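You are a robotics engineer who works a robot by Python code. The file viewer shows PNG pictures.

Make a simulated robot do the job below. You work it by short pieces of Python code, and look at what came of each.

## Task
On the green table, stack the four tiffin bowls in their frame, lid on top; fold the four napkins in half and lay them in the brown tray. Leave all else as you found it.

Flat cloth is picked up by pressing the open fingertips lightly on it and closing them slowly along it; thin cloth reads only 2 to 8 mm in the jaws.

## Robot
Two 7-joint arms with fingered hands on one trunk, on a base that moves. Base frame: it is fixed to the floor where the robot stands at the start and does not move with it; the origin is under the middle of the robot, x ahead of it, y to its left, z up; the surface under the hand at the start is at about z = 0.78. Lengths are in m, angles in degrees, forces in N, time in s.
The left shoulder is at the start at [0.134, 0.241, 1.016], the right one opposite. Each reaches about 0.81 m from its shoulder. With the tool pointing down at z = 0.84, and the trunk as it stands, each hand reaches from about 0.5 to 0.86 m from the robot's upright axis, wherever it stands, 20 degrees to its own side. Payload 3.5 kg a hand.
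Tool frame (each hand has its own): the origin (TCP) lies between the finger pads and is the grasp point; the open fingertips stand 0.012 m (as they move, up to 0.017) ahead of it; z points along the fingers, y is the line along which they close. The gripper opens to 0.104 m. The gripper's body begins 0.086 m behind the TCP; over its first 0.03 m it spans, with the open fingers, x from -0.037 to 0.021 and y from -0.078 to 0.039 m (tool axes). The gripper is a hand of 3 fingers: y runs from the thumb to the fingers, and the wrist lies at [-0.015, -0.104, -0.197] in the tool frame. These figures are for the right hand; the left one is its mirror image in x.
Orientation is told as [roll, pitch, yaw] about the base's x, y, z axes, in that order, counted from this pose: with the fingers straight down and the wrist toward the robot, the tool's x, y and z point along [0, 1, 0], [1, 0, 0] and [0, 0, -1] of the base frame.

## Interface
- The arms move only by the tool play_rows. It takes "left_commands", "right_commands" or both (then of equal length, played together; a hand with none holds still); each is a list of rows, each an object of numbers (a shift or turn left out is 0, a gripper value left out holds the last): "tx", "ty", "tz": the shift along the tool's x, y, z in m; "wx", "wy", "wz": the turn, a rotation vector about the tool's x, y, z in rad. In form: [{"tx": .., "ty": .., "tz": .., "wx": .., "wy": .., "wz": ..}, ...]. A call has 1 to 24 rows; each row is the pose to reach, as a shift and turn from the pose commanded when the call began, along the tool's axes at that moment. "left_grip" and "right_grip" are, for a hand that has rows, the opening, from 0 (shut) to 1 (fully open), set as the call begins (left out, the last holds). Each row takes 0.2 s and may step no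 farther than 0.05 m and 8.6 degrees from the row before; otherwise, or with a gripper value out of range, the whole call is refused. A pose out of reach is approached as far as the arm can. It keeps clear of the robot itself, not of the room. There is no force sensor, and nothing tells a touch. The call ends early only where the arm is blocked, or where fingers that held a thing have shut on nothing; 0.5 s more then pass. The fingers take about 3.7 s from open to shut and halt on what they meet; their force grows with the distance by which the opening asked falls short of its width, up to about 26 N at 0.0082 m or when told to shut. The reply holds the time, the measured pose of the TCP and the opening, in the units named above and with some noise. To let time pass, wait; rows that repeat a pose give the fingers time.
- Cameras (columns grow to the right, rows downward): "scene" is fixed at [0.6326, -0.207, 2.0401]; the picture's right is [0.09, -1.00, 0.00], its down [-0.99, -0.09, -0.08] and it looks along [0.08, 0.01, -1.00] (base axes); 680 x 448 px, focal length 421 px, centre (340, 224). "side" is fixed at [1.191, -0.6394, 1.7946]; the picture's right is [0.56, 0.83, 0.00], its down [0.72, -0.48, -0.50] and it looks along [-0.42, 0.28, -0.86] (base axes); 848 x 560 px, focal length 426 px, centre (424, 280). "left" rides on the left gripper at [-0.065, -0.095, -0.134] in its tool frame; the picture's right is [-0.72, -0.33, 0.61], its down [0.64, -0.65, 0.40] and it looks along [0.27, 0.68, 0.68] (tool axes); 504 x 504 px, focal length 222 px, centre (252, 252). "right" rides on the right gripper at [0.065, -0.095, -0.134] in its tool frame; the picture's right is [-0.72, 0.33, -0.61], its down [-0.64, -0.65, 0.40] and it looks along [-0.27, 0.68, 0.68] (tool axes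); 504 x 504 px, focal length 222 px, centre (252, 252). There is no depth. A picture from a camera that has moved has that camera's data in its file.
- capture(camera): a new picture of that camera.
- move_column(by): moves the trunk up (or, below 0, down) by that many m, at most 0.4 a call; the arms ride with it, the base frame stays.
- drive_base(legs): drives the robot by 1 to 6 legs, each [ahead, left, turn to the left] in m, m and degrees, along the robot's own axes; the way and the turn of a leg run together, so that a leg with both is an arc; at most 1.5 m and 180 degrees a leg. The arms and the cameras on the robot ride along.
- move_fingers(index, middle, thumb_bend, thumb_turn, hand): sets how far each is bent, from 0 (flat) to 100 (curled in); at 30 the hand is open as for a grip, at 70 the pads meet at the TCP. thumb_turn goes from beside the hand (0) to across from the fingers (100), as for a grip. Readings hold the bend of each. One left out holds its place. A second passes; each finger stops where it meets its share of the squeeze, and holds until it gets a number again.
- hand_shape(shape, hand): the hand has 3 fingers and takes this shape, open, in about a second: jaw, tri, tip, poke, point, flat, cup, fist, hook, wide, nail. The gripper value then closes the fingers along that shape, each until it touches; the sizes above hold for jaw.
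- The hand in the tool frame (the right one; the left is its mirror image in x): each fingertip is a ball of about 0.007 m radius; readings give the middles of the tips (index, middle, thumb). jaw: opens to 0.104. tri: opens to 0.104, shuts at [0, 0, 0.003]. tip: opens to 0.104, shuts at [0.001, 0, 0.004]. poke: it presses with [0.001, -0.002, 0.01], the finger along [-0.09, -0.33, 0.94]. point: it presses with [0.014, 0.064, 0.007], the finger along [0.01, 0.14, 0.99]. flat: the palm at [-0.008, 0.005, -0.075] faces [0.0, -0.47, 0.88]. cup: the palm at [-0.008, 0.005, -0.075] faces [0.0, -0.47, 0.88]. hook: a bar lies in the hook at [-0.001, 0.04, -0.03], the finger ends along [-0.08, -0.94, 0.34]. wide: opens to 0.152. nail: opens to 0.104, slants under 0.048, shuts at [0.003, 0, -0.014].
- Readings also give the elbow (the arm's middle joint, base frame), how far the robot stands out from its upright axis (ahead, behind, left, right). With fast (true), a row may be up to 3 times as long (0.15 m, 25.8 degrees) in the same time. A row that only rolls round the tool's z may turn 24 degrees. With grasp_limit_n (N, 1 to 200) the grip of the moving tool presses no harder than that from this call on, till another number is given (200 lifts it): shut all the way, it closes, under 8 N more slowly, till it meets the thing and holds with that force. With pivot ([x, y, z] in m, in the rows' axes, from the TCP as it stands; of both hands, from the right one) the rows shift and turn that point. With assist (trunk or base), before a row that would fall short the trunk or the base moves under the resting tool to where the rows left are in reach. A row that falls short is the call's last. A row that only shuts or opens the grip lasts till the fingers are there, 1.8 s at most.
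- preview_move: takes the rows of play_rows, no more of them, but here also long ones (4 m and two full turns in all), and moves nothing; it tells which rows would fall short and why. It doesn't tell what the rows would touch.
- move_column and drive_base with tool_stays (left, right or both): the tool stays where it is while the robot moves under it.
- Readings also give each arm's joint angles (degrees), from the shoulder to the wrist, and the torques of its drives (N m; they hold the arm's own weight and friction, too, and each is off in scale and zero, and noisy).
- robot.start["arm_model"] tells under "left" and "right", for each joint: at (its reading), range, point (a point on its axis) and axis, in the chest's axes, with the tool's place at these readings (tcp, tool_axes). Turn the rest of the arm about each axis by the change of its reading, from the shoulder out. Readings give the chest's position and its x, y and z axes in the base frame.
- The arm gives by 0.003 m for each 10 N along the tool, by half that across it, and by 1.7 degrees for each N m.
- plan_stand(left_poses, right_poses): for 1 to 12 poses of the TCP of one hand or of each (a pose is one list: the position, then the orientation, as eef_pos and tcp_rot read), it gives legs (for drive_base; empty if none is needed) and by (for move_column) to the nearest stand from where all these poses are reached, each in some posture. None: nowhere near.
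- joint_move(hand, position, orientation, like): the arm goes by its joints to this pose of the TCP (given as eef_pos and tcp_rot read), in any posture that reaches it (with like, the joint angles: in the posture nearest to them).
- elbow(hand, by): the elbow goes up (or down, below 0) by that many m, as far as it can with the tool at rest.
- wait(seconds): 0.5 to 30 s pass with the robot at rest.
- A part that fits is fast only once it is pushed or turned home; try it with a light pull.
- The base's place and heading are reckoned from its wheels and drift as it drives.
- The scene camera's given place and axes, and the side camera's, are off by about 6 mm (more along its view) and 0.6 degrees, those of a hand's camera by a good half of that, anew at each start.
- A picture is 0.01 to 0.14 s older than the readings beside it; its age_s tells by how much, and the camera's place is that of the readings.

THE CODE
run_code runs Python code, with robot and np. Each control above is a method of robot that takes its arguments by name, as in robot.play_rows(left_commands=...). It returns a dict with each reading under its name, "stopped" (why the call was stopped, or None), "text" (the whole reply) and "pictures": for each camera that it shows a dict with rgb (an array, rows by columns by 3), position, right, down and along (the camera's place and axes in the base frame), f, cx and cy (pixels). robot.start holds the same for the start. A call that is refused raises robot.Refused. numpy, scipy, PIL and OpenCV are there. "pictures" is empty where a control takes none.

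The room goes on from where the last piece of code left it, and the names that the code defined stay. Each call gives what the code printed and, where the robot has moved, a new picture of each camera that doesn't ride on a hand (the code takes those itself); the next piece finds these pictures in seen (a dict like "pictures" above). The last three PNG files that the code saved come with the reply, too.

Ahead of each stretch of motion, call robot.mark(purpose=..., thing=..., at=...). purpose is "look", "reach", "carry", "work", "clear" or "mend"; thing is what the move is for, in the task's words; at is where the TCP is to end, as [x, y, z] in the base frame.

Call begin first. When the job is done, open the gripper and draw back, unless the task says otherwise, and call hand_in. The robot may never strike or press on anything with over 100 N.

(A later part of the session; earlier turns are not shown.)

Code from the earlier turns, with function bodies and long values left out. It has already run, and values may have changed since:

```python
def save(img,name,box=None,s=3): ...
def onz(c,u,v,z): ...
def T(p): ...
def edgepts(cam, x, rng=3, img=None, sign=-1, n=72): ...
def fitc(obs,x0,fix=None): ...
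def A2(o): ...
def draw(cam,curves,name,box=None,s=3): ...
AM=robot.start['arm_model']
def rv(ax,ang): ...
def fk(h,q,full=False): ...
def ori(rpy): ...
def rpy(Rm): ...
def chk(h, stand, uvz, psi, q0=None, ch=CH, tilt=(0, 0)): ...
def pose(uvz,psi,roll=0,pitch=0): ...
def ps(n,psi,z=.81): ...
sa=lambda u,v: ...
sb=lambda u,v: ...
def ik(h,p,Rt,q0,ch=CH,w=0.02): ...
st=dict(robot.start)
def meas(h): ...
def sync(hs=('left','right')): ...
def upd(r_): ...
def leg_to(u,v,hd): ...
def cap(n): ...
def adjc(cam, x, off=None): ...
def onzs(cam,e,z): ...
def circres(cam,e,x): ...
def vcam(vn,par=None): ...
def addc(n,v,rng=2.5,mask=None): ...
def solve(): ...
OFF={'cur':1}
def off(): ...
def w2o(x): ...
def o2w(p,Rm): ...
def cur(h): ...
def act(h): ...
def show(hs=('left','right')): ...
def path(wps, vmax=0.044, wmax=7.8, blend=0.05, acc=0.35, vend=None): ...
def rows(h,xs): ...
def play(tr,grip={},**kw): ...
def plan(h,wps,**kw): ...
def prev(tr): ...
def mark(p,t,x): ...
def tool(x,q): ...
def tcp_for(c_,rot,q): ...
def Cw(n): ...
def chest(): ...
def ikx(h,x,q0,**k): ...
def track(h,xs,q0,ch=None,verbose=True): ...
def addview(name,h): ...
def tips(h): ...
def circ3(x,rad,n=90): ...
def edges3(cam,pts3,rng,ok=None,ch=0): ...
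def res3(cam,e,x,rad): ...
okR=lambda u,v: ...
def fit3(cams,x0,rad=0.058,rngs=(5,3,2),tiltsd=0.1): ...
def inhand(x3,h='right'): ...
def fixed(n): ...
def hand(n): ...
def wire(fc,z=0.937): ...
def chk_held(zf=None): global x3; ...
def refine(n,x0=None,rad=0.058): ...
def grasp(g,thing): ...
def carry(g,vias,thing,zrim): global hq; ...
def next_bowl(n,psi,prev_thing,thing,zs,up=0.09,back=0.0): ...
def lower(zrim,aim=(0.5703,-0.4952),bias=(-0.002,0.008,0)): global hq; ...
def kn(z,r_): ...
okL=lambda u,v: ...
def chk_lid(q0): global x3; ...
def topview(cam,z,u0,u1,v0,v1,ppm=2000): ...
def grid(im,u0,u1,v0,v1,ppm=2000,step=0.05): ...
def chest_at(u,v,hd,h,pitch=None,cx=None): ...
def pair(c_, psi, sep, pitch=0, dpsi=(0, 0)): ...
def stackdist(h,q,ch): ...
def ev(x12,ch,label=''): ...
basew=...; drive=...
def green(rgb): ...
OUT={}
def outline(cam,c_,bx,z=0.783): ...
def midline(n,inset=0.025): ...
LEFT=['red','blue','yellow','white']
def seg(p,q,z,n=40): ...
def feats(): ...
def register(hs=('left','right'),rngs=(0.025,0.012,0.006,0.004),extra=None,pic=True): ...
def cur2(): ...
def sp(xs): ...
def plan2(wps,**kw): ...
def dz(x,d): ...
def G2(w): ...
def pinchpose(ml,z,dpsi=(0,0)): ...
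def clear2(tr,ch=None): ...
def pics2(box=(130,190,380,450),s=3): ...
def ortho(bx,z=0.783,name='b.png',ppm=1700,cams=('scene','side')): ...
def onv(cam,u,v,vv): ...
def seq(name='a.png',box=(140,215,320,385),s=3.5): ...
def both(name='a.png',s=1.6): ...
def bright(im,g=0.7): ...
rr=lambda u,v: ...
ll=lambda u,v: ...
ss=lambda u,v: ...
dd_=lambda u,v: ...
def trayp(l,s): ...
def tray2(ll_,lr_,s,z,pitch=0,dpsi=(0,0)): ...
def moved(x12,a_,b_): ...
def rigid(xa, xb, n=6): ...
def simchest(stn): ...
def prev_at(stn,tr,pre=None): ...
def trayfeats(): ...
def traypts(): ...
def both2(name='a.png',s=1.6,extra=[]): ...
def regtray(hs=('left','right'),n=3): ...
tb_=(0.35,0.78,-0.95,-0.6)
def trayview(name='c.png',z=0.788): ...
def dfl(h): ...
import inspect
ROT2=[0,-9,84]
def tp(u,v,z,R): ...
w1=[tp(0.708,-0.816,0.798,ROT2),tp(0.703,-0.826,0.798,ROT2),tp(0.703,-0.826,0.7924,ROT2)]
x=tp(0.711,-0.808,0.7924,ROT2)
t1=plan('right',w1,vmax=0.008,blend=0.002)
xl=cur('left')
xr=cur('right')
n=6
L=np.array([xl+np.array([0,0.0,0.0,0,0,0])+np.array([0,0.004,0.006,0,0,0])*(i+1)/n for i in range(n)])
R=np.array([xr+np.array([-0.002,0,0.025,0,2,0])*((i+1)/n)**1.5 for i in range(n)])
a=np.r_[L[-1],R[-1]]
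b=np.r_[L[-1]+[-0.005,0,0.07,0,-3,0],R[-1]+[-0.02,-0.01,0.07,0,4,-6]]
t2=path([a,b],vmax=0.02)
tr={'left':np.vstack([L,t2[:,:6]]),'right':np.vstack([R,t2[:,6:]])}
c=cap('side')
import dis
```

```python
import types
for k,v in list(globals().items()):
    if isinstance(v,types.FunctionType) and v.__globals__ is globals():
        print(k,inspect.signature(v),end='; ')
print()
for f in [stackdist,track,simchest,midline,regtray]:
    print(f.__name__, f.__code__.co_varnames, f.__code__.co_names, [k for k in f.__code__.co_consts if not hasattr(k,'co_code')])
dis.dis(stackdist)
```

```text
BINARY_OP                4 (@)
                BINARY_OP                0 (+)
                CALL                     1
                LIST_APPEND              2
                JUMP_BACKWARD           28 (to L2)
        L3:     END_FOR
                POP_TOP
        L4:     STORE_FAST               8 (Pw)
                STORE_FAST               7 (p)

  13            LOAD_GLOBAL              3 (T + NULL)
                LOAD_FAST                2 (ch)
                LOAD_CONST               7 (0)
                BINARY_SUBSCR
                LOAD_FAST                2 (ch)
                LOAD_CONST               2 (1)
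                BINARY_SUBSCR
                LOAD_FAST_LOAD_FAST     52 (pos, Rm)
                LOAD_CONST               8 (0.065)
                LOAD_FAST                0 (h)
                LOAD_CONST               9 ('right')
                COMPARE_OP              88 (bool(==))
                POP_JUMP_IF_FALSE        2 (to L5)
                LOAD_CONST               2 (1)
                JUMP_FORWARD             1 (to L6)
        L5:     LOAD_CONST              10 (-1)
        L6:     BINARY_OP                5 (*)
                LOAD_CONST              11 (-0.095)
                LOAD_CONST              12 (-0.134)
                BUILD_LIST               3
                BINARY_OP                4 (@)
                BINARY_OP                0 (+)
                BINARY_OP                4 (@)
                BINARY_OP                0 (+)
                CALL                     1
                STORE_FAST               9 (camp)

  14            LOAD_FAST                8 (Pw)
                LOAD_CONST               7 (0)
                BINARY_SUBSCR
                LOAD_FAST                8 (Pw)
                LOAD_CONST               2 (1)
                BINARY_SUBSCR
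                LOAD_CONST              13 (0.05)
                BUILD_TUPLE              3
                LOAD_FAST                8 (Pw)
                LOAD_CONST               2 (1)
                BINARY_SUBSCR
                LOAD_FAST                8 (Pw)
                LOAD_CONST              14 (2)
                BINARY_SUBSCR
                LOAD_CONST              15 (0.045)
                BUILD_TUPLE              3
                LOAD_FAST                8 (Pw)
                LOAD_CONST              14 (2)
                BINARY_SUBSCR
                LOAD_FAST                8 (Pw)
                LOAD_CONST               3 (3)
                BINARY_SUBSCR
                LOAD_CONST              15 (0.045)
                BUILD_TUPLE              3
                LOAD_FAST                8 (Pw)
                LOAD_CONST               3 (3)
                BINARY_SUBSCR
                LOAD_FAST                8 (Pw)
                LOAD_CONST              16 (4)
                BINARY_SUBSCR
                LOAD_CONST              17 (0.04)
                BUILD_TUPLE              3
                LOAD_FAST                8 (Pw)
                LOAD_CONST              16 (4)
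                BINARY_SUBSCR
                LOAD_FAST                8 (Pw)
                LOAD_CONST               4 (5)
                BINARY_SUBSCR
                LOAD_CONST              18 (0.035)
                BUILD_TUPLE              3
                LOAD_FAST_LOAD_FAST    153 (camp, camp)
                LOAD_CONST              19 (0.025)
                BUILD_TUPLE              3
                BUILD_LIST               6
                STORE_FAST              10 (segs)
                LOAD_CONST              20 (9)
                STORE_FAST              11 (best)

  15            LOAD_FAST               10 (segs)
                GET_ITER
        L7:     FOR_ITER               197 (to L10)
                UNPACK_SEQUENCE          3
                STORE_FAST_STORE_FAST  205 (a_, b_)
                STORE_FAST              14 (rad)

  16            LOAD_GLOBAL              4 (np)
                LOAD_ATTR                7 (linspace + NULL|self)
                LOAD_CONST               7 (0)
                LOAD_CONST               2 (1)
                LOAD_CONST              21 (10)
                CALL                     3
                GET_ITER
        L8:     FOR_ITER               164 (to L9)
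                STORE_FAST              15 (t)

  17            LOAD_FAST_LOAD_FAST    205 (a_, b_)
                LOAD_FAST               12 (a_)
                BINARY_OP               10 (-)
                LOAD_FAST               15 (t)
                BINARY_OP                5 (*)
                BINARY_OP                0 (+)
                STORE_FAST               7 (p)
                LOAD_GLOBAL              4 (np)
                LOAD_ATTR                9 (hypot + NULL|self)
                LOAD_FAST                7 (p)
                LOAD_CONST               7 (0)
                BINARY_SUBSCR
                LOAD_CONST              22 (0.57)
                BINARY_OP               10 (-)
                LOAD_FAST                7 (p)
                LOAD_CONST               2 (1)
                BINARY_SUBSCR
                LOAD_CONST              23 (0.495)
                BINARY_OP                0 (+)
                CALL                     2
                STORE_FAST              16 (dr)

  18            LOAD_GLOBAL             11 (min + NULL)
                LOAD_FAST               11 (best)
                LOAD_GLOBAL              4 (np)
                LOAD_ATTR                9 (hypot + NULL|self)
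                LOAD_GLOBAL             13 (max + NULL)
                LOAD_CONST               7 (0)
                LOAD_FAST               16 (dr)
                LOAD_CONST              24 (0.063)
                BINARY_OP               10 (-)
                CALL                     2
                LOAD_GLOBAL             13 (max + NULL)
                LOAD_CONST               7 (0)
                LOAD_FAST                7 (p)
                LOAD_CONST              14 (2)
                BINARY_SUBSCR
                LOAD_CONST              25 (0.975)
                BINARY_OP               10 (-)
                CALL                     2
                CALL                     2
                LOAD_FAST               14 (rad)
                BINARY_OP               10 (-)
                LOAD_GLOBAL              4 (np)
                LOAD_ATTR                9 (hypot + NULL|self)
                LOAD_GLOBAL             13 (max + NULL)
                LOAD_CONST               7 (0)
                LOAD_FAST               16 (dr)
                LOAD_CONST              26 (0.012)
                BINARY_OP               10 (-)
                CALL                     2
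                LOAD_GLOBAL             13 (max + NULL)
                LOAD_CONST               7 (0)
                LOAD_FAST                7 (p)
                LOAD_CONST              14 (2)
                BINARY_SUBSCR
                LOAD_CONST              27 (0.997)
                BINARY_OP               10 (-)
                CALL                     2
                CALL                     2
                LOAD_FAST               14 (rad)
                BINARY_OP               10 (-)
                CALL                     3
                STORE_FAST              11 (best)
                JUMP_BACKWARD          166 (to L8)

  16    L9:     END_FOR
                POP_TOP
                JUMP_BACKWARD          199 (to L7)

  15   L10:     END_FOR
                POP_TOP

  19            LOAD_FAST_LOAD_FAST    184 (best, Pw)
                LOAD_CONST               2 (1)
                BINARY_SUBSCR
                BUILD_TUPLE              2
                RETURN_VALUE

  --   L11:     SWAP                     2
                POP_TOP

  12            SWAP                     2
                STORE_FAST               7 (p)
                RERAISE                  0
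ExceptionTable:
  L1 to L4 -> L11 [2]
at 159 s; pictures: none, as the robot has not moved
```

```python
out=[]
for k,v in list(globals().items()):
    if isinstance(v,types.FunctionType) and v.__globals__ is globals():
        out.append(k+str(inspect.signature(v)))
print('; '.join(out))
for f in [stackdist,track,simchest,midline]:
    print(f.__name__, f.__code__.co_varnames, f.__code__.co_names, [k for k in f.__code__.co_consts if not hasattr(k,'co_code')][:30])
print(stackdist('left',st['left_joint angles'],chest()))
print(chest()); print(simchest(basew()))
r=track('left',[cur('left')],st['left_joint angles'],ch=chest(),verbose=False); print(r)
```

```text
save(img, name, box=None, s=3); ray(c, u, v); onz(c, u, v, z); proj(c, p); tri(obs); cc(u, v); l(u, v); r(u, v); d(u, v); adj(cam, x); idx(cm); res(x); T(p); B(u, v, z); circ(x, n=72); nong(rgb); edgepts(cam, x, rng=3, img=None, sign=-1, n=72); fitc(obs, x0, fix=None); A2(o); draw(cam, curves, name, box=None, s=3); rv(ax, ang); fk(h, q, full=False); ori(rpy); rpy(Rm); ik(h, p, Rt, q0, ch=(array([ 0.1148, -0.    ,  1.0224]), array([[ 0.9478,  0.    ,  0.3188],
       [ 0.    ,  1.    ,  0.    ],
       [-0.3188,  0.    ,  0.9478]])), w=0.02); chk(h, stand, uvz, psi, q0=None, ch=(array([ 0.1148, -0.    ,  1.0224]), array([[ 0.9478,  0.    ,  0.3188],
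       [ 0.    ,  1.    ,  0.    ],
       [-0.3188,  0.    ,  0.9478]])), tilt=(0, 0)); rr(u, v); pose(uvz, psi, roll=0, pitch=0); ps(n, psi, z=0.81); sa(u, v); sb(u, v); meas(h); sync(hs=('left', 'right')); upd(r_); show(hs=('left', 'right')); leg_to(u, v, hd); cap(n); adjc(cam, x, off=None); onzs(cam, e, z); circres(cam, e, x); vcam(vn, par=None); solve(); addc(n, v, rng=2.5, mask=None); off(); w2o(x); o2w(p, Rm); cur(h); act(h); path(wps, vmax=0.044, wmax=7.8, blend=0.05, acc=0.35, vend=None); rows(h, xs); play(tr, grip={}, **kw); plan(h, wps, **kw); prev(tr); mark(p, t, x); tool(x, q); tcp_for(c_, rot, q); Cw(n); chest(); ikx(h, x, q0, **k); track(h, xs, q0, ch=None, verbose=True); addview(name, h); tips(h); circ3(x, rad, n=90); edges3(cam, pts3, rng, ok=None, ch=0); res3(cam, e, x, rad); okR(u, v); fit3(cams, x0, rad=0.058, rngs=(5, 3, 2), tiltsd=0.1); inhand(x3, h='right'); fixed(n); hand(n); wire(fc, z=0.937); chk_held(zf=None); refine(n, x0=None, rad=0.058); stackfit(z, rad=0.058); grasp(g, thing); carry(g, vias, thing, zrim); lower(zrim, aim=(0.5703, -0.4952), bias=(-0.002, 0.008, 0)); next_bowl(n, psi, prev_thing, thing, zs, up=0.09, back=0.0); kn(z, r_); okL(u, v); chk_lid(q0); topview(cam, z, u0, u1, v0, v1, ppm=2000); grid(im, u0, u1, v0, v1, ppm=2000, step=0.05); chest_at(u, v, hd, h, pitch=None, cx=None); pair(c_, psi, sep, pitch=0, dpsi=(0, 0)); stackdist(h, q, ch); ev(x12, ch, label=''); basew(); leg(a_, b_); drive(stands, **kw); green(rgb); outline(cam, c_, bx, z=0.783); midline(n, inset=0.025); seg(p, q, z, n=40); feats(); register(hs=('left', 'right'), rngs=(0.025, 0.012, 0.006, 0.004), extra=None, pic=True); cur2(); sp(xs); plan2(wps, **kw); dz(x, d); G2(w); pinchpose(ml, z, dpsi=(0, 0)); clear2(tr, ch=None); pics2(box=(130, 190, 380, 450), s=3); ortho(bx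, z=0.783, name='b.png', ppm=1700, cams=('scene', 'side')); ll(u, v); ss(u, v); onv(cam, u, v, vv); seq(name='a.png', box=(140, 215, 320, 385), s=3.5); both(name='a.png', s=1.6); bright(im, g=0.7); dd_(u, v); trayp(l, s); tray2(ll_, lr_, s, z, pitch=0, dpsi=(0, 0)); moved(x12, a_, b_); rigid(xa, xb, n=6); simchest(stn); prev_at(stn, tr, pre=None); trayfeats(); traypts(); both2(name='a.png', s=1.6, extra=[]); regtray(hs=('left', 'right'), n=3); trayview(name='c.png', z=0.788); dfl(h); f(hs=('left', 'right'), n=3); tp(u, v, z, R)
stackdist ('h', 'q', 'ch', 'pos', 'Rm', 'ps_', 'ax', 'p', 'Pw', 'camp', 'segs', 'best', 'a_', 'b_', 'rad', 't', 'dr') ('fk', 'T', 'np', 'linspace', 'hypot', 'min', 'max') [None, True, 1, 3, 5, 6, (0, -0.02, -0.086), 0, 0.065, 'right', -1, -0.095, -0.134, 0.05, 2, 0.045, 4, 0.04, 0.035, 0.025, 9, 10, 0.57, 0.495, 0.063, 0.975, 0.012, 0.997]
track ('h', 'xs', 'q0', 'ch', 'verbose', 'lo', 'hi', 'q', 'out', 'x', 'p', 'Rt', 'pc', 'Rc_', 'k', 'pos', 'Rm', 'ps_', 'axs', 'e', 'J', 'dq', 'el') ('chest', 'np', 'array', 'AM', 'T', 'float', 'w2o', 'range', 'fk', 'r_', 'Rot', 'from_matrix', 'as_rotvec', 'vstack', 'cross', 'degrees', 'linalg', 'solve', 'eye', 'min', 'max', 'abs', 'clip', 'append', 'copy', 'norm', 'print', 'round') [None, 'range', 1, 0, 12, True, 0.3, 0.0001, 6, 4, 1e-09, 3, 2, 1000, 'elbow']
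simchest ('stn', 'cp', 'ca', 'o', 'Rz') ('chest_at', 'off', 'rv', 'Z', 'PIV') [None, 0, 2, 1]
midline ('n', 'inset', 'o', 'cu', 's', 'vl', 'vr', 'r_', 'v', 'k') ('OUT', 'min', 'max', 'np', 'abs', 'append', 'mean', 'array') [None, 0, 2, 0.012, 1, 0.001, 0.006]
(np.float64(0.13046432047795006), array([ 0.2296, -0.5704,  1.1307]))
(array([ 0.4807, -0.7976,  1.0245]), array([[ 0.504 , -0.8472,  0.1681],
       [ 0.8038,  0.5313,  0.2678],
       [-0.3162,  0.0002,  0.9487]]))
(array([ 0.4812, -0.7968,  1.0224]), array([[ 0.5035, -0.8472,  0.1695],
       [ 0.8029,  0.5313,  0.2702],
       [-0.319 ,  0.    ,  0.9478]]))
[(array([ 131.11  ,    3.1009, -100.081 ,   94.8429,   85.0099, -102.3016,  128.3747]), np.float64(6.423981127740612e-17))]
at 159 s; pictures: none, as the robot has not moved
```

```python
def simarm(tr,stn,q0=None,label=''):
    ch=simchest(stn) if stn is not None else chest()
    d=sp(tr) if not isinstance(tr,dict) else tr
    qq={}
    for h,xs in d.items():
        q=q0[h] if q0 else st[h+'_joint angles']
        o=track(h,xs,q,ch=ch,verbose=False)
        Q=np.array([a for a,b in o]); e=max(b for a,b in o)
        sd=[stackdist(h,a,ch) for a in Q]
        el=np.array([s[1] for s in sd])
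        lo,hi=np.array([j['range'] for j in AM[h]['joints']]).T if isinstance(AM[h],dict) and 'joints' in AM[h] else (None,None)
        mg=np.minimum(Q-lo,hi-Q).min(0) if lo is not None else None
        print(label,h,'q',Q[-1].round(0),'err %.1f'%(e*1000),'marg',None if mg is None else mg.round(0),'stack %.3f'%min(s[0] for s in sd),'elbow',el[-1].round(3),'vmax %.3f vmin %.3f'%(el[:,1].max(),el[:,1].min()))
        qq[h]=Q[-1]
    return qq
print(type(AM),AM['left'].keys() if isinstance(AM['left'],dict) else AM['left'])
ml=midline('yellow')
b0=basew()
for stn in [(-0.105,0.077,0),(-0.105,0.0,0),(-0.105,-0.05,0),(-0.10,-0.05,10)]:
    stn=np.array(stn,float)
    P=pinchpose(ml,1.0)
    P0=moved(P,stn,b0)
    print(stn,'travel pose here',P0.round(3))
    up=dz(cur2(),0.08)
    tr=path([cur2(),up,P0])
    q=simarm(tr,None,label=' a')
    q=simarm(path([P,pinchpose(ml,0.79)]),stn,q,label=' b')
```

```text
<class 'dict'> dict_keys(['at', 'range', 'point', 'axis', 'slides', 'tcp', 'tool_axes'])
[-0.105  0.077  0.   ] travel pose here [ 0.386 -0.592  1.     0.     0.    30.339  0.519 -0.818  1.     0.     0.    30.339]
 a left q [138.  40. -88. 115.  84. -88.  72.] err 0.0 marg None stack 0.107 elbow [ 0.075 -0.451  1.141] vmax -0.451 vmin -0.573
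 a right q [ 125.   37.  -72.  117.   78. -104.   79.] err 0.0 marg None stack 0.204 elbow [ 0.542 -1.117  1.101] vmax -1.117 vmin -1.146
 b left q [ 116.   42. -104.  126.   51.  -76.   90.] err 0.0 marg None stack 0.603 elbow [0.273 0.504 1.04 ] vmax 0.507 vmin 0.498
 b right q [103.  41. -90. 129.  47. -90.  91.] err 0.0 marg None stack 0.226 elbow [ 0.273 -0.334  0.991] vmax -0.318 vmin -0.334
[-0.105  0.     0.   ] travel pose here [ 0.344 -0.527  1.     0.     0.    30.339  0.476 -0.754  1.     0.     0.    30.339]
 a left q [138.  54. -89. 118.  85. -86.  62.] err 0.0 marg None stack 0.107 elbow [ 0.011 -0.429  1.119] vmax -0.429 vmin -0.572
 a right q [ 127.   23.  -74.  110.   76. -105.   86.] err 0.0 marg None stack 0.166 elbow [ 0.528 -1.044  1.116] vmax -1.044 vmin -1.129
 b left q [ 115.   58. -104.  129.   51.  -70.   78.] err 0.0 marg None stack 0.603 elbow [0.215 0.487 1.03 ] vmax 0.488 vmin 0.475
 b right q [106.  25. -94. 121.  49. -93.  99.] err 0.0 marg None stack 0.190 elbow [ 0.313 -0.336  1.003] vmax -0.325 vmin -0.337
[-0.105 -0.05   0.   ] travel pose here [ 0.316 -0.485  1.     0.     0.    30.339  0.449 -0.712  1.     0.     0.    30.339]
 a left q [138.  62. -89. 117.  86. -85.  53.] err 0.0 marg None stack 0.108 elbow [-0.028 -0.423  1.103] vmax -0.423 vmin -0.572
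 a right q [ 128.   14.  -76.  103.   75. -105.   88.] err 0.0 marg None stack 0.140 elbow [ 0.51  -0.999  1.123] vmax -0.999 vmin -1.129
 b left q [ 115.   67. -104.  129.   53.  -65.   69.] err 0.0 marg None stack 0.603 elbow [0.173 0.465 1.026] vmax 0.466 vmin 0.451
 b right q [108.  15. -95. 114.  51. -94. 102.] err 0.0 marg None stack 0.180 elbow [ 0.327 -0.335  1.01 ] vmax -0.328 vmin -0.336
[-0.1  -0.05 10.  ] travel pose here [ 0.396 -0.548  1.     0.     0.    20.339  0.487 -0.795  1.     0.     0.    20.339]
 a left q [135.  46. -88. 109.  85. -81.  53.] err 0.0 marg None stack 0.084 elbow [ 0.054 -0.437  1.122] vmax -0.437 vmin -0.573
 a right q [ 127.   27.  -74.  115.   78. -111.   95.] err 0.0 marg None stack 0.192 elbow [ 0.533 -1.067  1.117] vmax -1.067 vmin -1.137
 b left q [ 113.   49. -101.  120.   54.  -64.   68.] err 0.0 marg None stack 0.603 elbow [0.17  0.462 1.028] vmax 0.463 vmin 0.447
 b right q [ 106.   30.  -94.  127.   50. -100.  108.] err 0.0 marg None stack 0.150 elbow [ 0.367 -0.331  1.003] vmax -0.323 vmin -0.332
at 159 s; pictures: none, as the robot has not moved
```

```python
ortho((-0.7,0.5,0.2,0.9),z=0.0,cams=('scene','side'),ppm=800)
for stn in [(-0.18,0.0,0),(-0.2,-0.05,0),(-0.18,-0.10,10),(-0.15,-0.15,15),(-0.2,-0.15,15),(-0.15,-0.2,25)]:
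    stn=np.array(stn,float)
    P=pinchpose(ml,1.0)
    P0=moved(P,stn,b0)
    print(stn,'travel pose here',P0.round(3))
    up=dz(cur2(),0.10)
    tr=path([cur2(),up,P0])
    q=simarm(tr,None,label=' a')
    q=simarm(path([P,pinchpose(ml,0.79)]),stn,q,label=' b')
```

```text
[-0.18  0.    0.  ] travel pose here [ 0.406 -0.486  1.     0.     0.    30.339  0.539 -0.713  1.     0.     0.    30.339]
 a left q [135.  46. -91. 100.  82. -81.  52.] err 0.0 marg None stack 0.062 elbow [ 0.052 -0.436  1.12 ] vmax -0.436 vmin -0.576
 a right q [125.  20. -77.  94.  71. -98.  73.] err 0.0 marg None stack 0.117 elbow [ 0.526 -1.027  1.108] vmax -1.027 vmin -1.129
 b left q [ 114.   50. -103.  111.   56.  -64.   69.] err 0.0 marg None stack 0.603 elbow [0.17  0.461 1.031] vmax 0.462 vmin 0.447
 b right q [105.  23. -92. 105.  49. -85.  86.] err 0.0 marg None stack 0.257 elbow [ 0.241 -0.327  0.999] vmax -0.311 vmin -0.327
[-0.2  -0.05  0.  ] travel pose here [ 0.396 -0.433  1.     0.     0.    30.339  0.528 -0.66   1.     0.     0.    30.339]
 a left q [134.  50. -92.  95.  83. -79.  43.] err 0.0 marg None stack 0.061 elbow [ 0.034 -0.429  1.111] vmax -0.429 vmin -0.576
 a right q [126.  10. -79.  81.  69. -96.  71.] err 0.0 marg None stack 0.069 elbow [ 0.504 -0.979  1.113] vmax -0.979 vmin -1.129
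 b left q [ 114.   55. -102.  106.   60.  -58.   58.] err 0.0 marg None stack 0.603 elbow [0.131 0.429 1.028] vmax 0.430 vmin 0.413
 b right q [106.  13. -93.  93.  51. -83.  86.] err 0.0 marg None stack 0.265 elbow [ 0.233 -0.325  1.003] vmax -0.308 vmin -0.325
[-0.18 -0.1  10.  ] travel pose here [ 0.449 -0.471  1.     0.     0.    20.339  0.541 -0.717  1.     0.     0.    20.339]
 a left q [131.  41. -90.  87.  86. -75.  35.] err 0.0 marg None stack 0.028 elbow [ 0.082 -0.442  1.113] vmax -0.442 vmin -0.575
 a right q [ 126.   18.  -78.   92.   70. -104.   82.] err 0.0 marg None stack 0.122 elbow [ 0.521 -1.017  1.112] vmax -1.017 vmin -1.129
 b left q [ 112.   45. -100.   98.   64.  -55.   50.] err 0.0 marg None stack 0.603 elbow [0.105 0.4   1.024] vmax 0.401 vmin 0.382
 b right q [106.  21. -93. 103.  50. -91.  96.] err 0.0 marg None stack 0.207 elbow [ 0.295 -0.336  1.003] vmax -0.323 vmin -0.336
[-0.15 -0.15 15.  ] travel pose here [ 0.449 -0.473  1.     0.     0.    15.339  0.519 -0.726  1.     0.     0.    15.339]
 a left q [130.  41. -88.  86.  88. -74.  29.] err 0.0 marg None stack 0.028 elbow [ 0.081 -0.441  1.11 ] vmax -0.441 vmin -0.576
 a right q [ 127.   16.  -78.   96.   71. -109.   90.] err 0.0 marg None stack 0.135 elbow [ 0.518 -1.012  1.117] vmax -1.012 vmin -1.129
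 b left q [111.  46. -98.  97.  66. -53.  42.] err 0.0 marg None stack 0.603 elbow [0.088 0.375 1.02 ] vmax 0.375 vmin 0.357
 b right q [107.  19. -94. 107.  52. -96. 105.] err 0.0 marg None stack 0.167 elbow [ 0.344 -0.334  1.006] vmax -0.325 vmin -0.335
[-0.2  -0.15 15.  ] travel pose here [ 0.497 -0.457  1.     0.     0.    15.339  0.566 -0.711  1.     0.     0.    15.339]
 a left q [128.  32. -88.  70.  88. -73.  22.] err 0.0 marg None stack -0.005 elbow [ 0.125 -0.46   1.11 ] vmax -0.460 vmin -0.576
 a right q [ 126.   16.  -79.   85.   68. -104.   81.] err 0.0 marg None stack 0.113 elbow [ 0.518 -1.008  1.112] vmax -1.008 vmin -1.129
 b left q [110.  38. -97.  82.  72. -51.  34.] err 0.0 marg None stack 0.603 elbow [0.074 0.347 1.017] vmax 0.348 vmin 0.325
 b right q [106.  20. -92.  96.  51. -91.  96.] err 0.0 marg None stack 0.207 elbow [ 0.294 -0.336  1.002] vmax -0.322 vmin -0.336
[-0.15 -0.2  25.  ] travel pose here [ 0.526 -0.508  1.     0.     0.     5.339  0.55  -0.769  1.     0.     0.     5.339]
 a left q [126.  26. -85.  67.  91. -72.  15.] err 0.0 marg None stack -0.011 elbow [ 0.155 -0.478  1.108] vmax -0.477 vmin -0.576
 a right q [ 126.   22.  -78.   98.   71. -114.   95.] err 0.0 marg None stack 0.172 elbow [ 0.529 -1.041  1.113] vmax -1.041 vmin -1.129
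 b left q [108.  31. -94.  79.  75. -51.  26.] err 0.0 marg None stack 0.603 elbow [0.062 0.317 1.011] vmax 0.317 vmin 0.294
 b right q [ 106.   26.  -93.  109.   52. -100.  109.] err 0.0 marg None stack 0.145 elbow [ 0.374 -0.33   1.003] vmax -0.321 vmin -0.330
at 159 s; pictures: b.png
```

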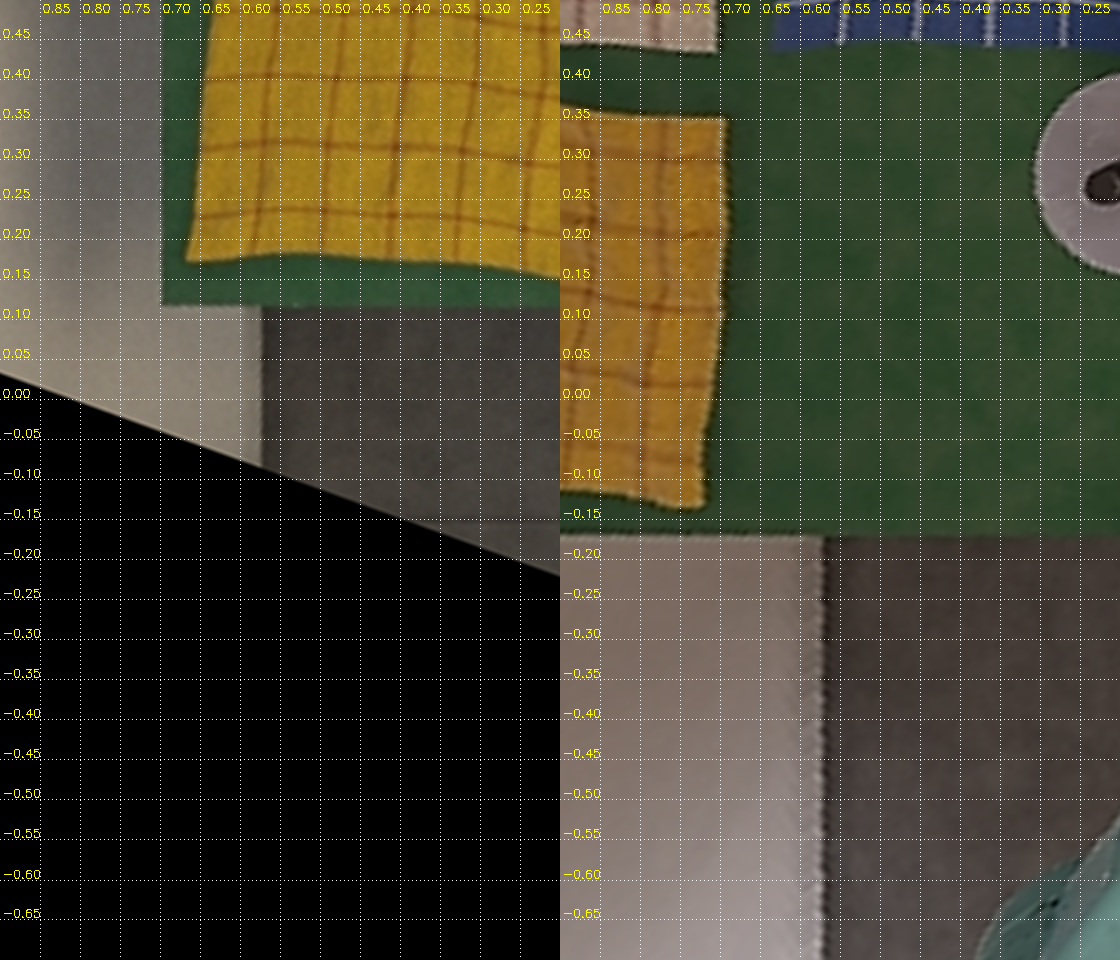

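```python
def simarm(tr,stn,q0=None,label=''):
    ch=simchest(stn) if stn is not None else chest()
    d=sp(tr) if not isinstance(tr,dict) else tr
    qq={}
    for h,xs in d.items():
        q=q0[h] if q0 else st[h+'_joint angles']
        o=track(h,xs,q,ch=ch,verbose=False)
        Q=np.array([a for a,b in o]); e=max(b for a,b in o)
        sd=[stackdist(h,a,ch) for a in Q]
        el=np.array([s[1] for s in sd])
        lo,hi=np.array(AM[h]['range']).T
        mg=np.minimum(Q-lo,hi-Q).min(0)
        print(label,h,'q',Q[-1].round(0),'err %.1f'%(e*1000),'marg',mg.round(0),'stack %.3f'%min(s[0] for s in sd),'elbow',el[-1].round(3),'vmax %.3f'%(el[:,1].max()))
        qq[h]=Q[-1]
    return qq
def arc(a,b,n=20):
    a=np.array(a,float);b=np.array(b,float)
    th=np.radians(b[2]-a[2]); ha=np.radians(a[2])
    R=lambda t:np.array([[np.cos(t),-np.sin(t)],[np.sin(t),np.cos(t)]])
    V=lambda t:np.eye(2) if abs(t)<1e-6 else np.array([[np.sin(t),-(1-np.cos(t))],[1-np.cos(t),np.sin(t)]])/t
    w=np.linalg.solve(V(th),R(ha).T@(b[:2]-a[:2]))
    return np.array([np.r_[a[:2]+R(ha)@V(th*t)@w*t,a[2]+np.degrees(th*t)] for t in np.linspace(0,1,n)])
def simdrive(stands,x12,q,a=None):
    a=basew() if a is None else np.array(a,float); a0=a.copy(); S=[]
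    for b in stands: S+=list(arc(a,b)); a=np.array(b,float)
    S=np.array(S)
    for i,h in enumerate(('left','right')):
        sd=[stackdist(h,q[h],simchest(s)) for s in S]
        print(' drive',h,'stack %.3f'%min(s[0] for s in sd),'elbow vmax %.3f'%max(s[1][1] for s in sd))
    X=np.array([moved(x12,a0,s) for s in S])
    dm=min(np.hypot(*(x[:2]+(x[6:8]-x[:2])*t-[0.57,-0.495])) for x in X for t in np.linspace(-0.12,1.12,12))
    print(' base umax %.3f'%S[:,0].max(),'cloth line to stack axis %.3f'%dm)
SY=np.array([-0.12,-0.12,12.])
P=pinchpose(ml,1.02)+np.r_[-0.04,-0.03,0,0,0,5,-0.0,-0.03,0,0,0,5]
P0=moved(P,SY,b0); print(P0.round(3))
trA=plan2([dz(cur2(),0.07),P0],blend=0.06)
q=simarm(trA,None,label='a')
simdrive([SY],P0,q)
q2=simarm(path([P,pinchpose(ml,0.85),pinchpose(ml,0.79)]),SY,q,label='b')
print(AM['left']['range'])
prev(sp(trA) if not isinstance(trA,dict) else trA)
```

```text
[ 0.378 -0.532  1.02   0.     0.    23.339  0.498 -0.767  1.02   0.     0.    23.339]
a left q [137.  48. -87. 109.  87. -84.  52.] err 0.0 marg [31. 26. 48. 34. 76. 11. 44.] stack 0.093 elbow [ 0.038 -0.435  1.127] vmax -0.435
a right q [ 129.   24.  -74.  107.   77. -109.   87.] err 0.0 marg [41. 47. 73. 37. 74.  6. 85.] stack 0.176 elbow [ 0.527 -1.051  1.125] vmax -1.051
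 drive left stack 0.103 elbow vmax 0.392
 drive right stack 0.046 elbow vmax -0.359
 base umax 0.010 cloth line to stack axis 0.129
b left q [ 112.   53. -100.  111.   61.  -57.   53.] err 0.0 marg [ 33.  72.  47.  32.  77.  32. 119.] stack 0.599 elbow [0.115 0.412 1.023] vmax 0.413
b right q [107.  20. -94. 114.  52. -98. 108.] err 0.0 marg [42. 43. 53. 30. 87.  6. 64.] stack 0.153 elbow [ 0.363 -0.331  1.008] vmax -0.331
[[-66.0, 170.0], [-23.0, 147.0], [-147.0, 147.0], [2.0, 144.0], [-164.0, 164.0], [-115.0, 115.0], [-172.0, 172.0]]
11 rows; every row is in reach
left fingertips at the last pose, as now bent (base frame): [[0.588, -0.3, 1.017], [0.575, -0.289, 1.017], [0.54, -0.344, 1.018]]
right fingertips at the last pose, as now bent (base frame): [[0.786, -0.455, 1.016], [0.799, -0.467, 1.016], [0.747, -0.508, 1.017]]
at 159 s; pictures: scene, side
```

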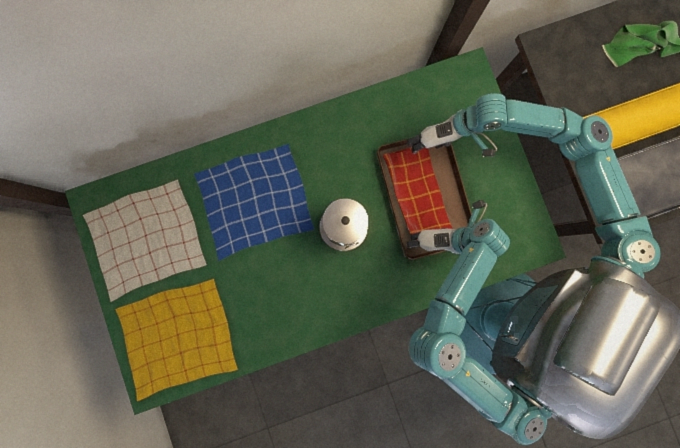

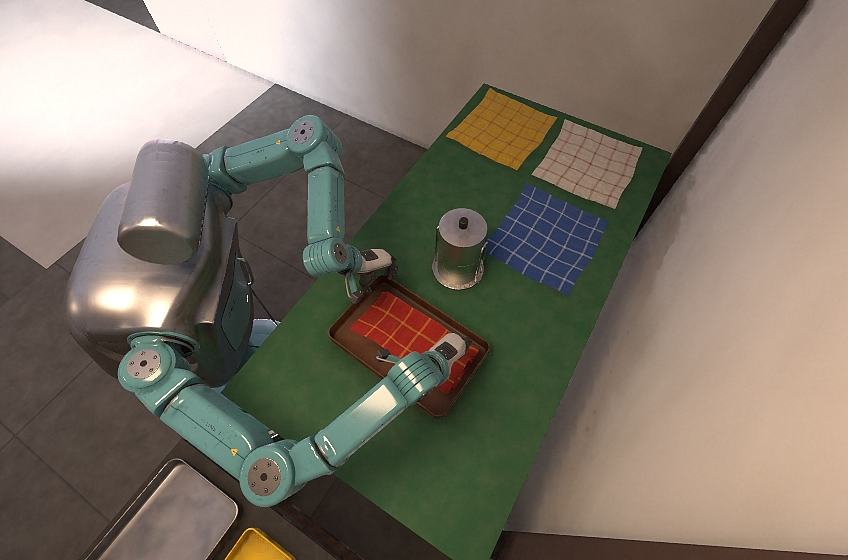

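```python
P=pinchpose(ml,1.02)+np.r_[-0.04,-0.03,0,0,-8,5,-0.015,-0.03,0,0,-8,5]
P0=moved(P,SY,b0)
trA=plan2([dz(cur2(),0.07),P0],blend=0.06)
q=simarm(trA,None,label='a'); simdrive([SY],P0,q)
mark('reach','yellow napkin',np.r_[ml[0],0.79])
play(trA if isinstance(trA,dict) else sp(trA))
show()
q={h:st[h+'_joint angles'] for h in ('left','right')}
simdrive([SY],cur2(),q)
print(st['stands out'], st['left_fingertips'], st['right_fingertips'], st['left_bend'], st['right_bend'])
```

```text
a left q [139.  52. -89. 117.  81. -78.  57.] err 0.0 marg [30. 26. 48. 27. 77. 10. 44.] stack 0.093 elbow [ 0.017 -0.431  1.123] vmax -0.431
a right q [ 129.   23.  -74.  116.   72. -112.   93.] err 0.0 marg [41. 46. 73. 28. 74.  3. 79.] stack 0.179 elbow [ 0.526 -1.05   1.126] vmax -1.050
 drive left stack 0.103 elbow vmax 0.404
 drive right stack 0.059 elbow vmax -0.358
 base umax 0.010 cloth line to stack axis 0.145
left act [ 0.3768 -0.5318  1.0199  0.     -8.1    23.3151] cmd [ 0.3778 -0.5321  1.02  ] open 0.0498 q [141.0, 52.4, -91.1, 116.8, 81.4, -77.4, 57.5]
right act [ 0.4836 -0.7729  1.0201 -0.     -8.2    23.1151] cmd [ 0.4837 -0.7723  1.02  ] open 0.0498 q [138.3, 25.2, -83.1, 115.7, 77.7, -103.4, 96.2]
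t 161.6 chest [0.4811, -0.7967, 1.0226] [0.5036, 0.803, -0.3186]
 drive left stack 0.105 elbow vmax 0.404
 drive right stack 0.061 elbow vmax -0.370
 base umax 0.010 cloth line to stack axis 0.145
[0.62, 0.24, 0.52, 0.4] [[-0.0055, 0.0312, 0.004], [0.0111, 0.0311, 0.0043], [0.0002, -0.0334, 0.0033]] [[0.0058, 0.0325, 0.004], [-0.0109, 0.0323, 0.0045], [-0.0004, -0.033, 0.0026]] [51.0, 51.0, 51.0, 100.0] [50.0, 51.0, 50.0, 100.0]
at 162 s; pictures: scene, side
```

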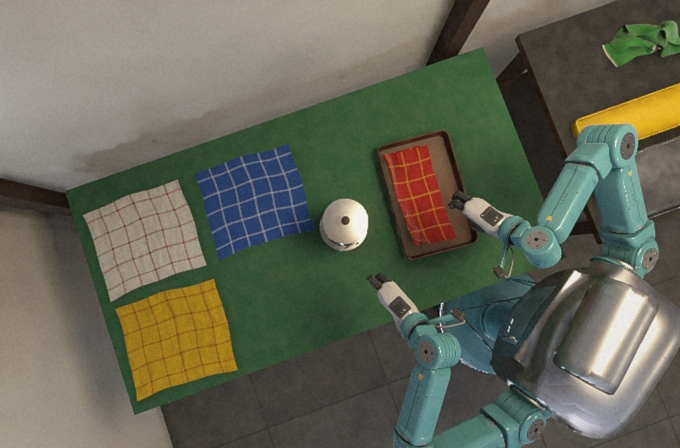

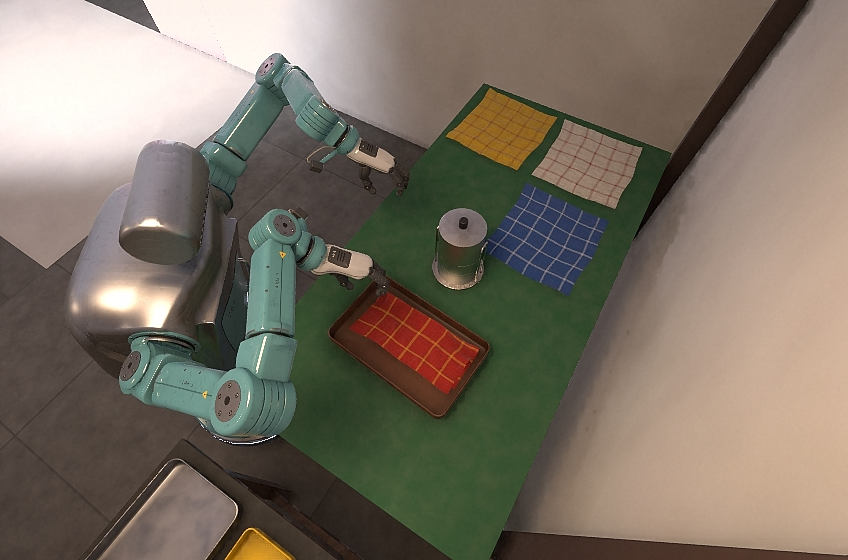

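```python
drive([SY])
print(st['stopped'])
register(pic=True)
show(); print(basew())
ortho(tb_,z=0.787,name='c.png')
```

```text
legs [[0.219, 0.863, -21.322]] base [-0.1086 -0.1489 11.8633]
None
offset [-0.0128  0.0092  0.0116] change [-0.0161  0.015   0.0096] n 284 med 1.002257851624671 sd mm [0.6472 0.2355 1.0071]
left act [ 0.3887  0.167   1.021   0.     -8.1     2.5632] cmd [0.3887 0.167  1.021 ] open 0.0498 q [141.0, 52.1, -91.1, 116.6, 81.4, -77.5, 57.6]
right act [ 0.4022 -0.0957  1.0202  0.     -8.2     2.3632] cmd [ 0.4022 -0.0957  1.0202] open 0.0498 q [138.2, 25.2, -83.1, 115.7, 77.6, -103.3, 96.0]
t 166.3 chest [0.0526, -0.1053, 1.0227] [0.7625, 0.5633, -0.3183]
[-0.1203 -0.1344 12.4114]
at 166 s; pictures: scene, side, a.png, b.png, c.png
```

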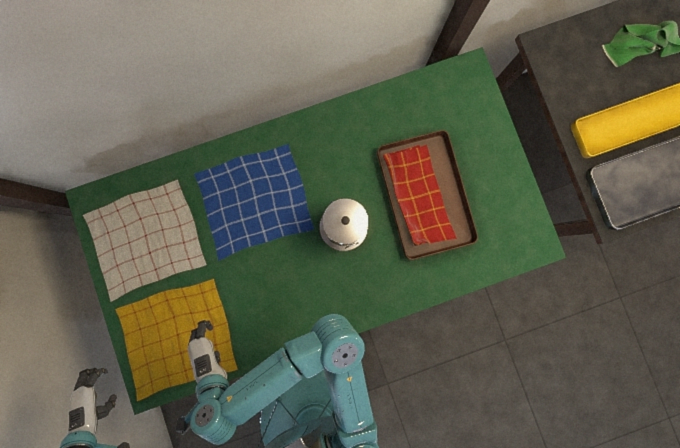

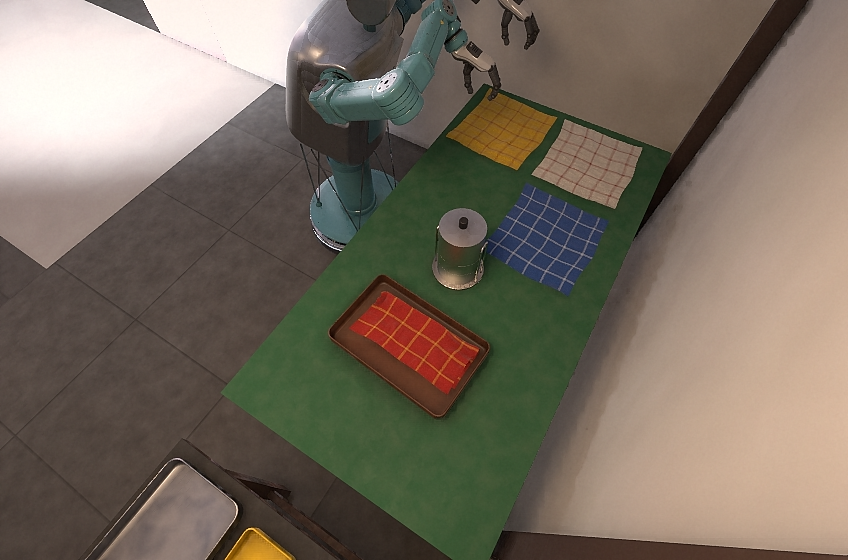

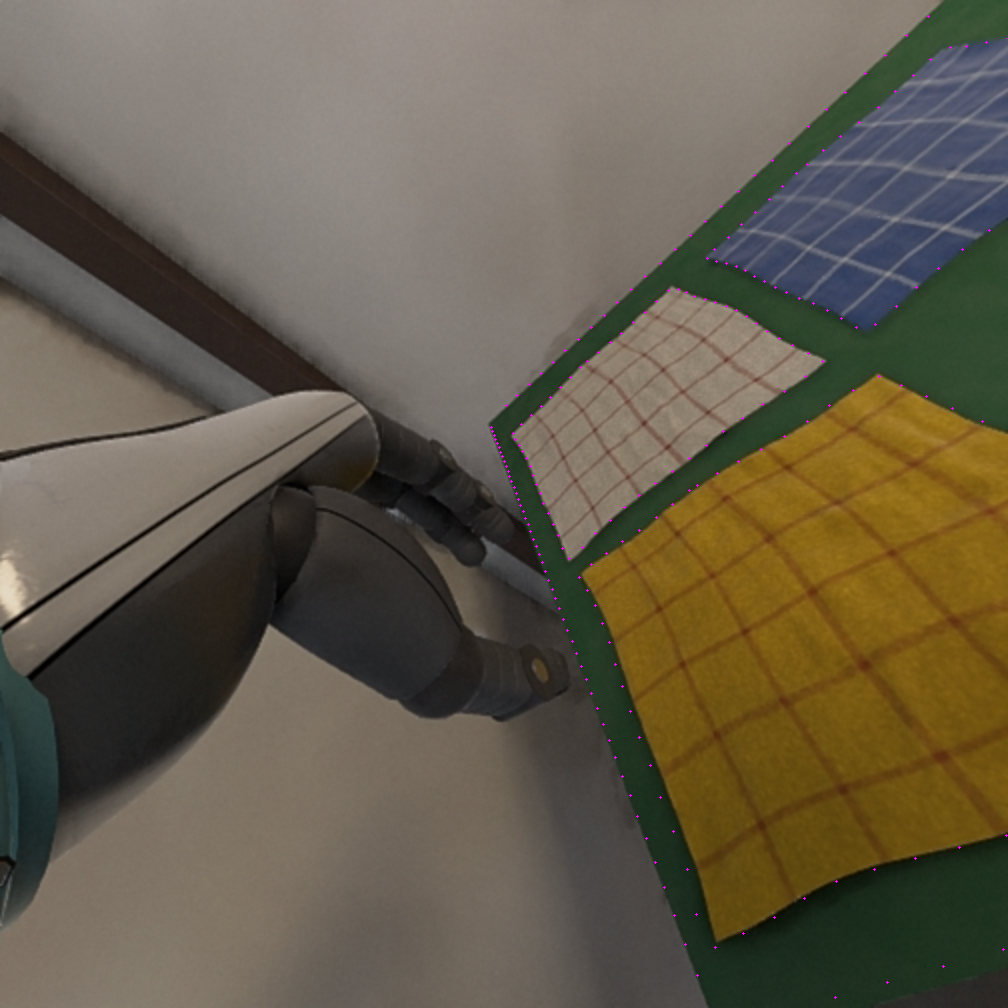

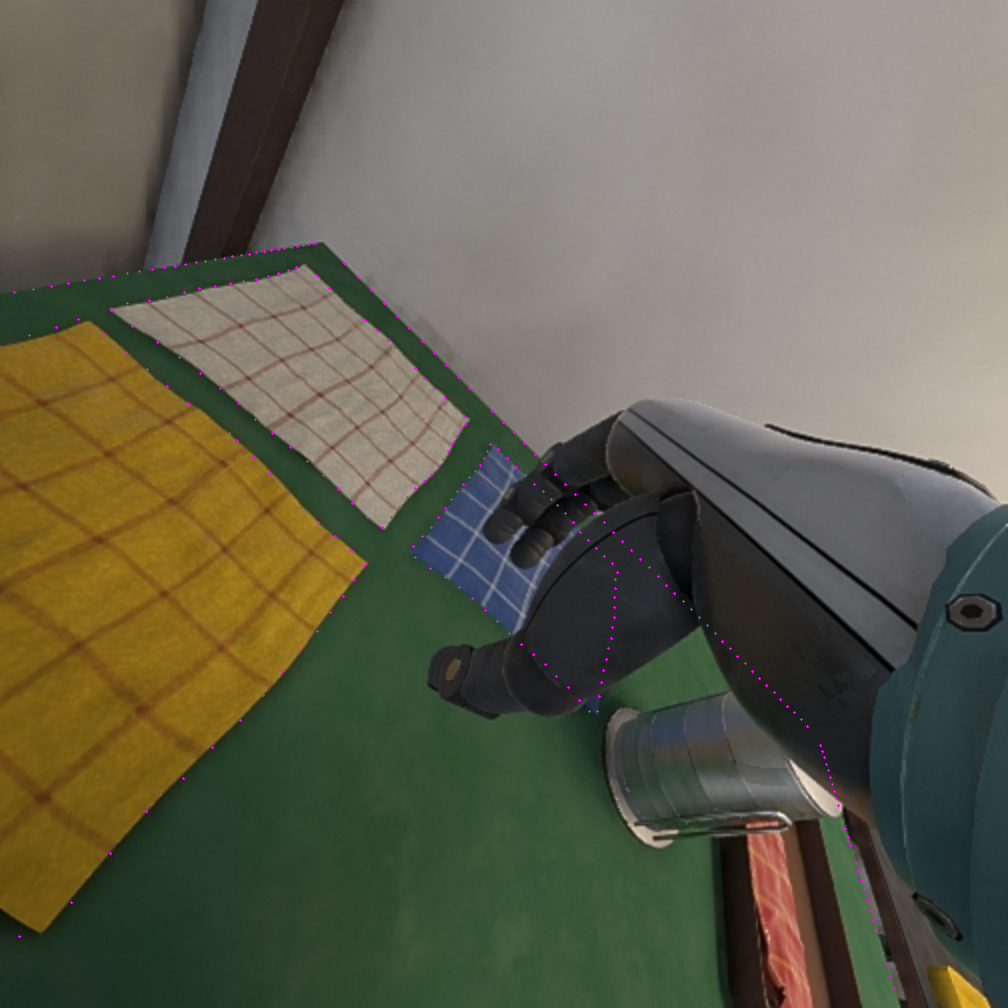

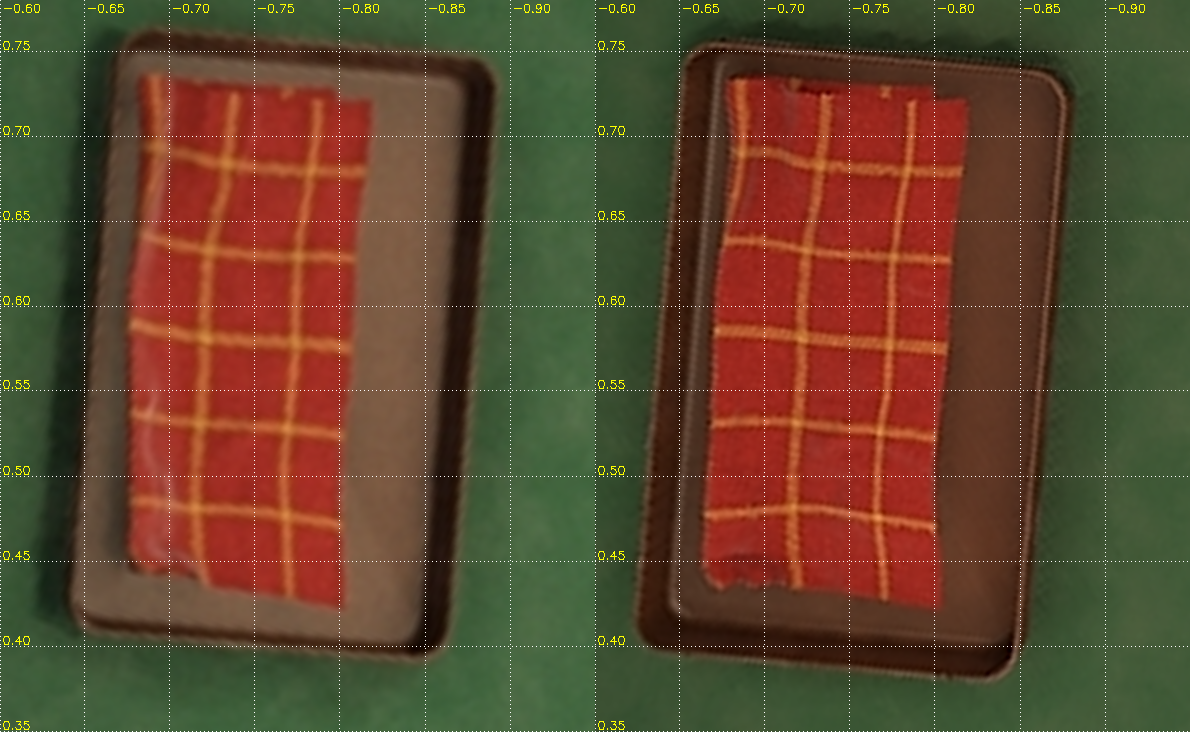

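```python
register(pic=False)
ml=midline('yellow')
PY=pinchpose(ml,0.815); PY[10]=-0.5
trA=plan2([dz(PY,0.07),PY],blend=0.05)
simarm(trA,None)
play(sp(trA))
show(); print(st['stands out'])
register(pic=False)
ortho((0.26,0.60,-0.10,0.26),z=0.783,cams=('left','right'),ppm=2000)
both('a.png')
```

```text
offset [-0.0127  0.0091  0.0116] change [ 0. -0.  0.] n 284 med 1.0196192353149132 sd mm [0.6463 0.2336 1.0053]
 left q [ 118.   54. -103.  109.   66.  -56.   49.] err 0.0 marg [ 30.  75.  44.  28.  83.  38. 115.] stack 0.575 elbow [0.122 0.384 1.044] vmax 0.384
 right q [ 118.   17. -100.  112.   60.  -93.  112.] err 0.0 marg [33. 40. 47. 28. 87. 12. 60.] stack 0.152 elbow [ 0.371 -0.347  1.058] vmax -0.347
left act [ 0.4316  0.208   0.8148  0.1     0.     -2.9345] cmd [0.4314 0.2078 0.815 ] open 0.0498 q [117.5, 53.7, -102.4, 109.3, 65.9, -56.5, 49.3]
right act [ 0.4178 -0.0538  0.815  -0.     -0.7    -2.9345] cmd [ 0.4177 -0.0544  0.815 ] open 0.0498 q [119.9, 16.1, -102.7, 112.2, 61.4, -91.3, 113.1]
t 168.3 chest [0.0522, -0.105, 1.0233] [0.7627, 0.5634, -0.3177]
[0.68, 0.24, 0.54, 0.36]
offset [-0.0182  0.0092  0.0058] change [-0.0055  0.0001 -0.0058] n 173 med 1.6215349611547363 sd mm [1.709  0.3282 2.4939]
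at 168 s; pictures: scene, side, b.png, a.png
```

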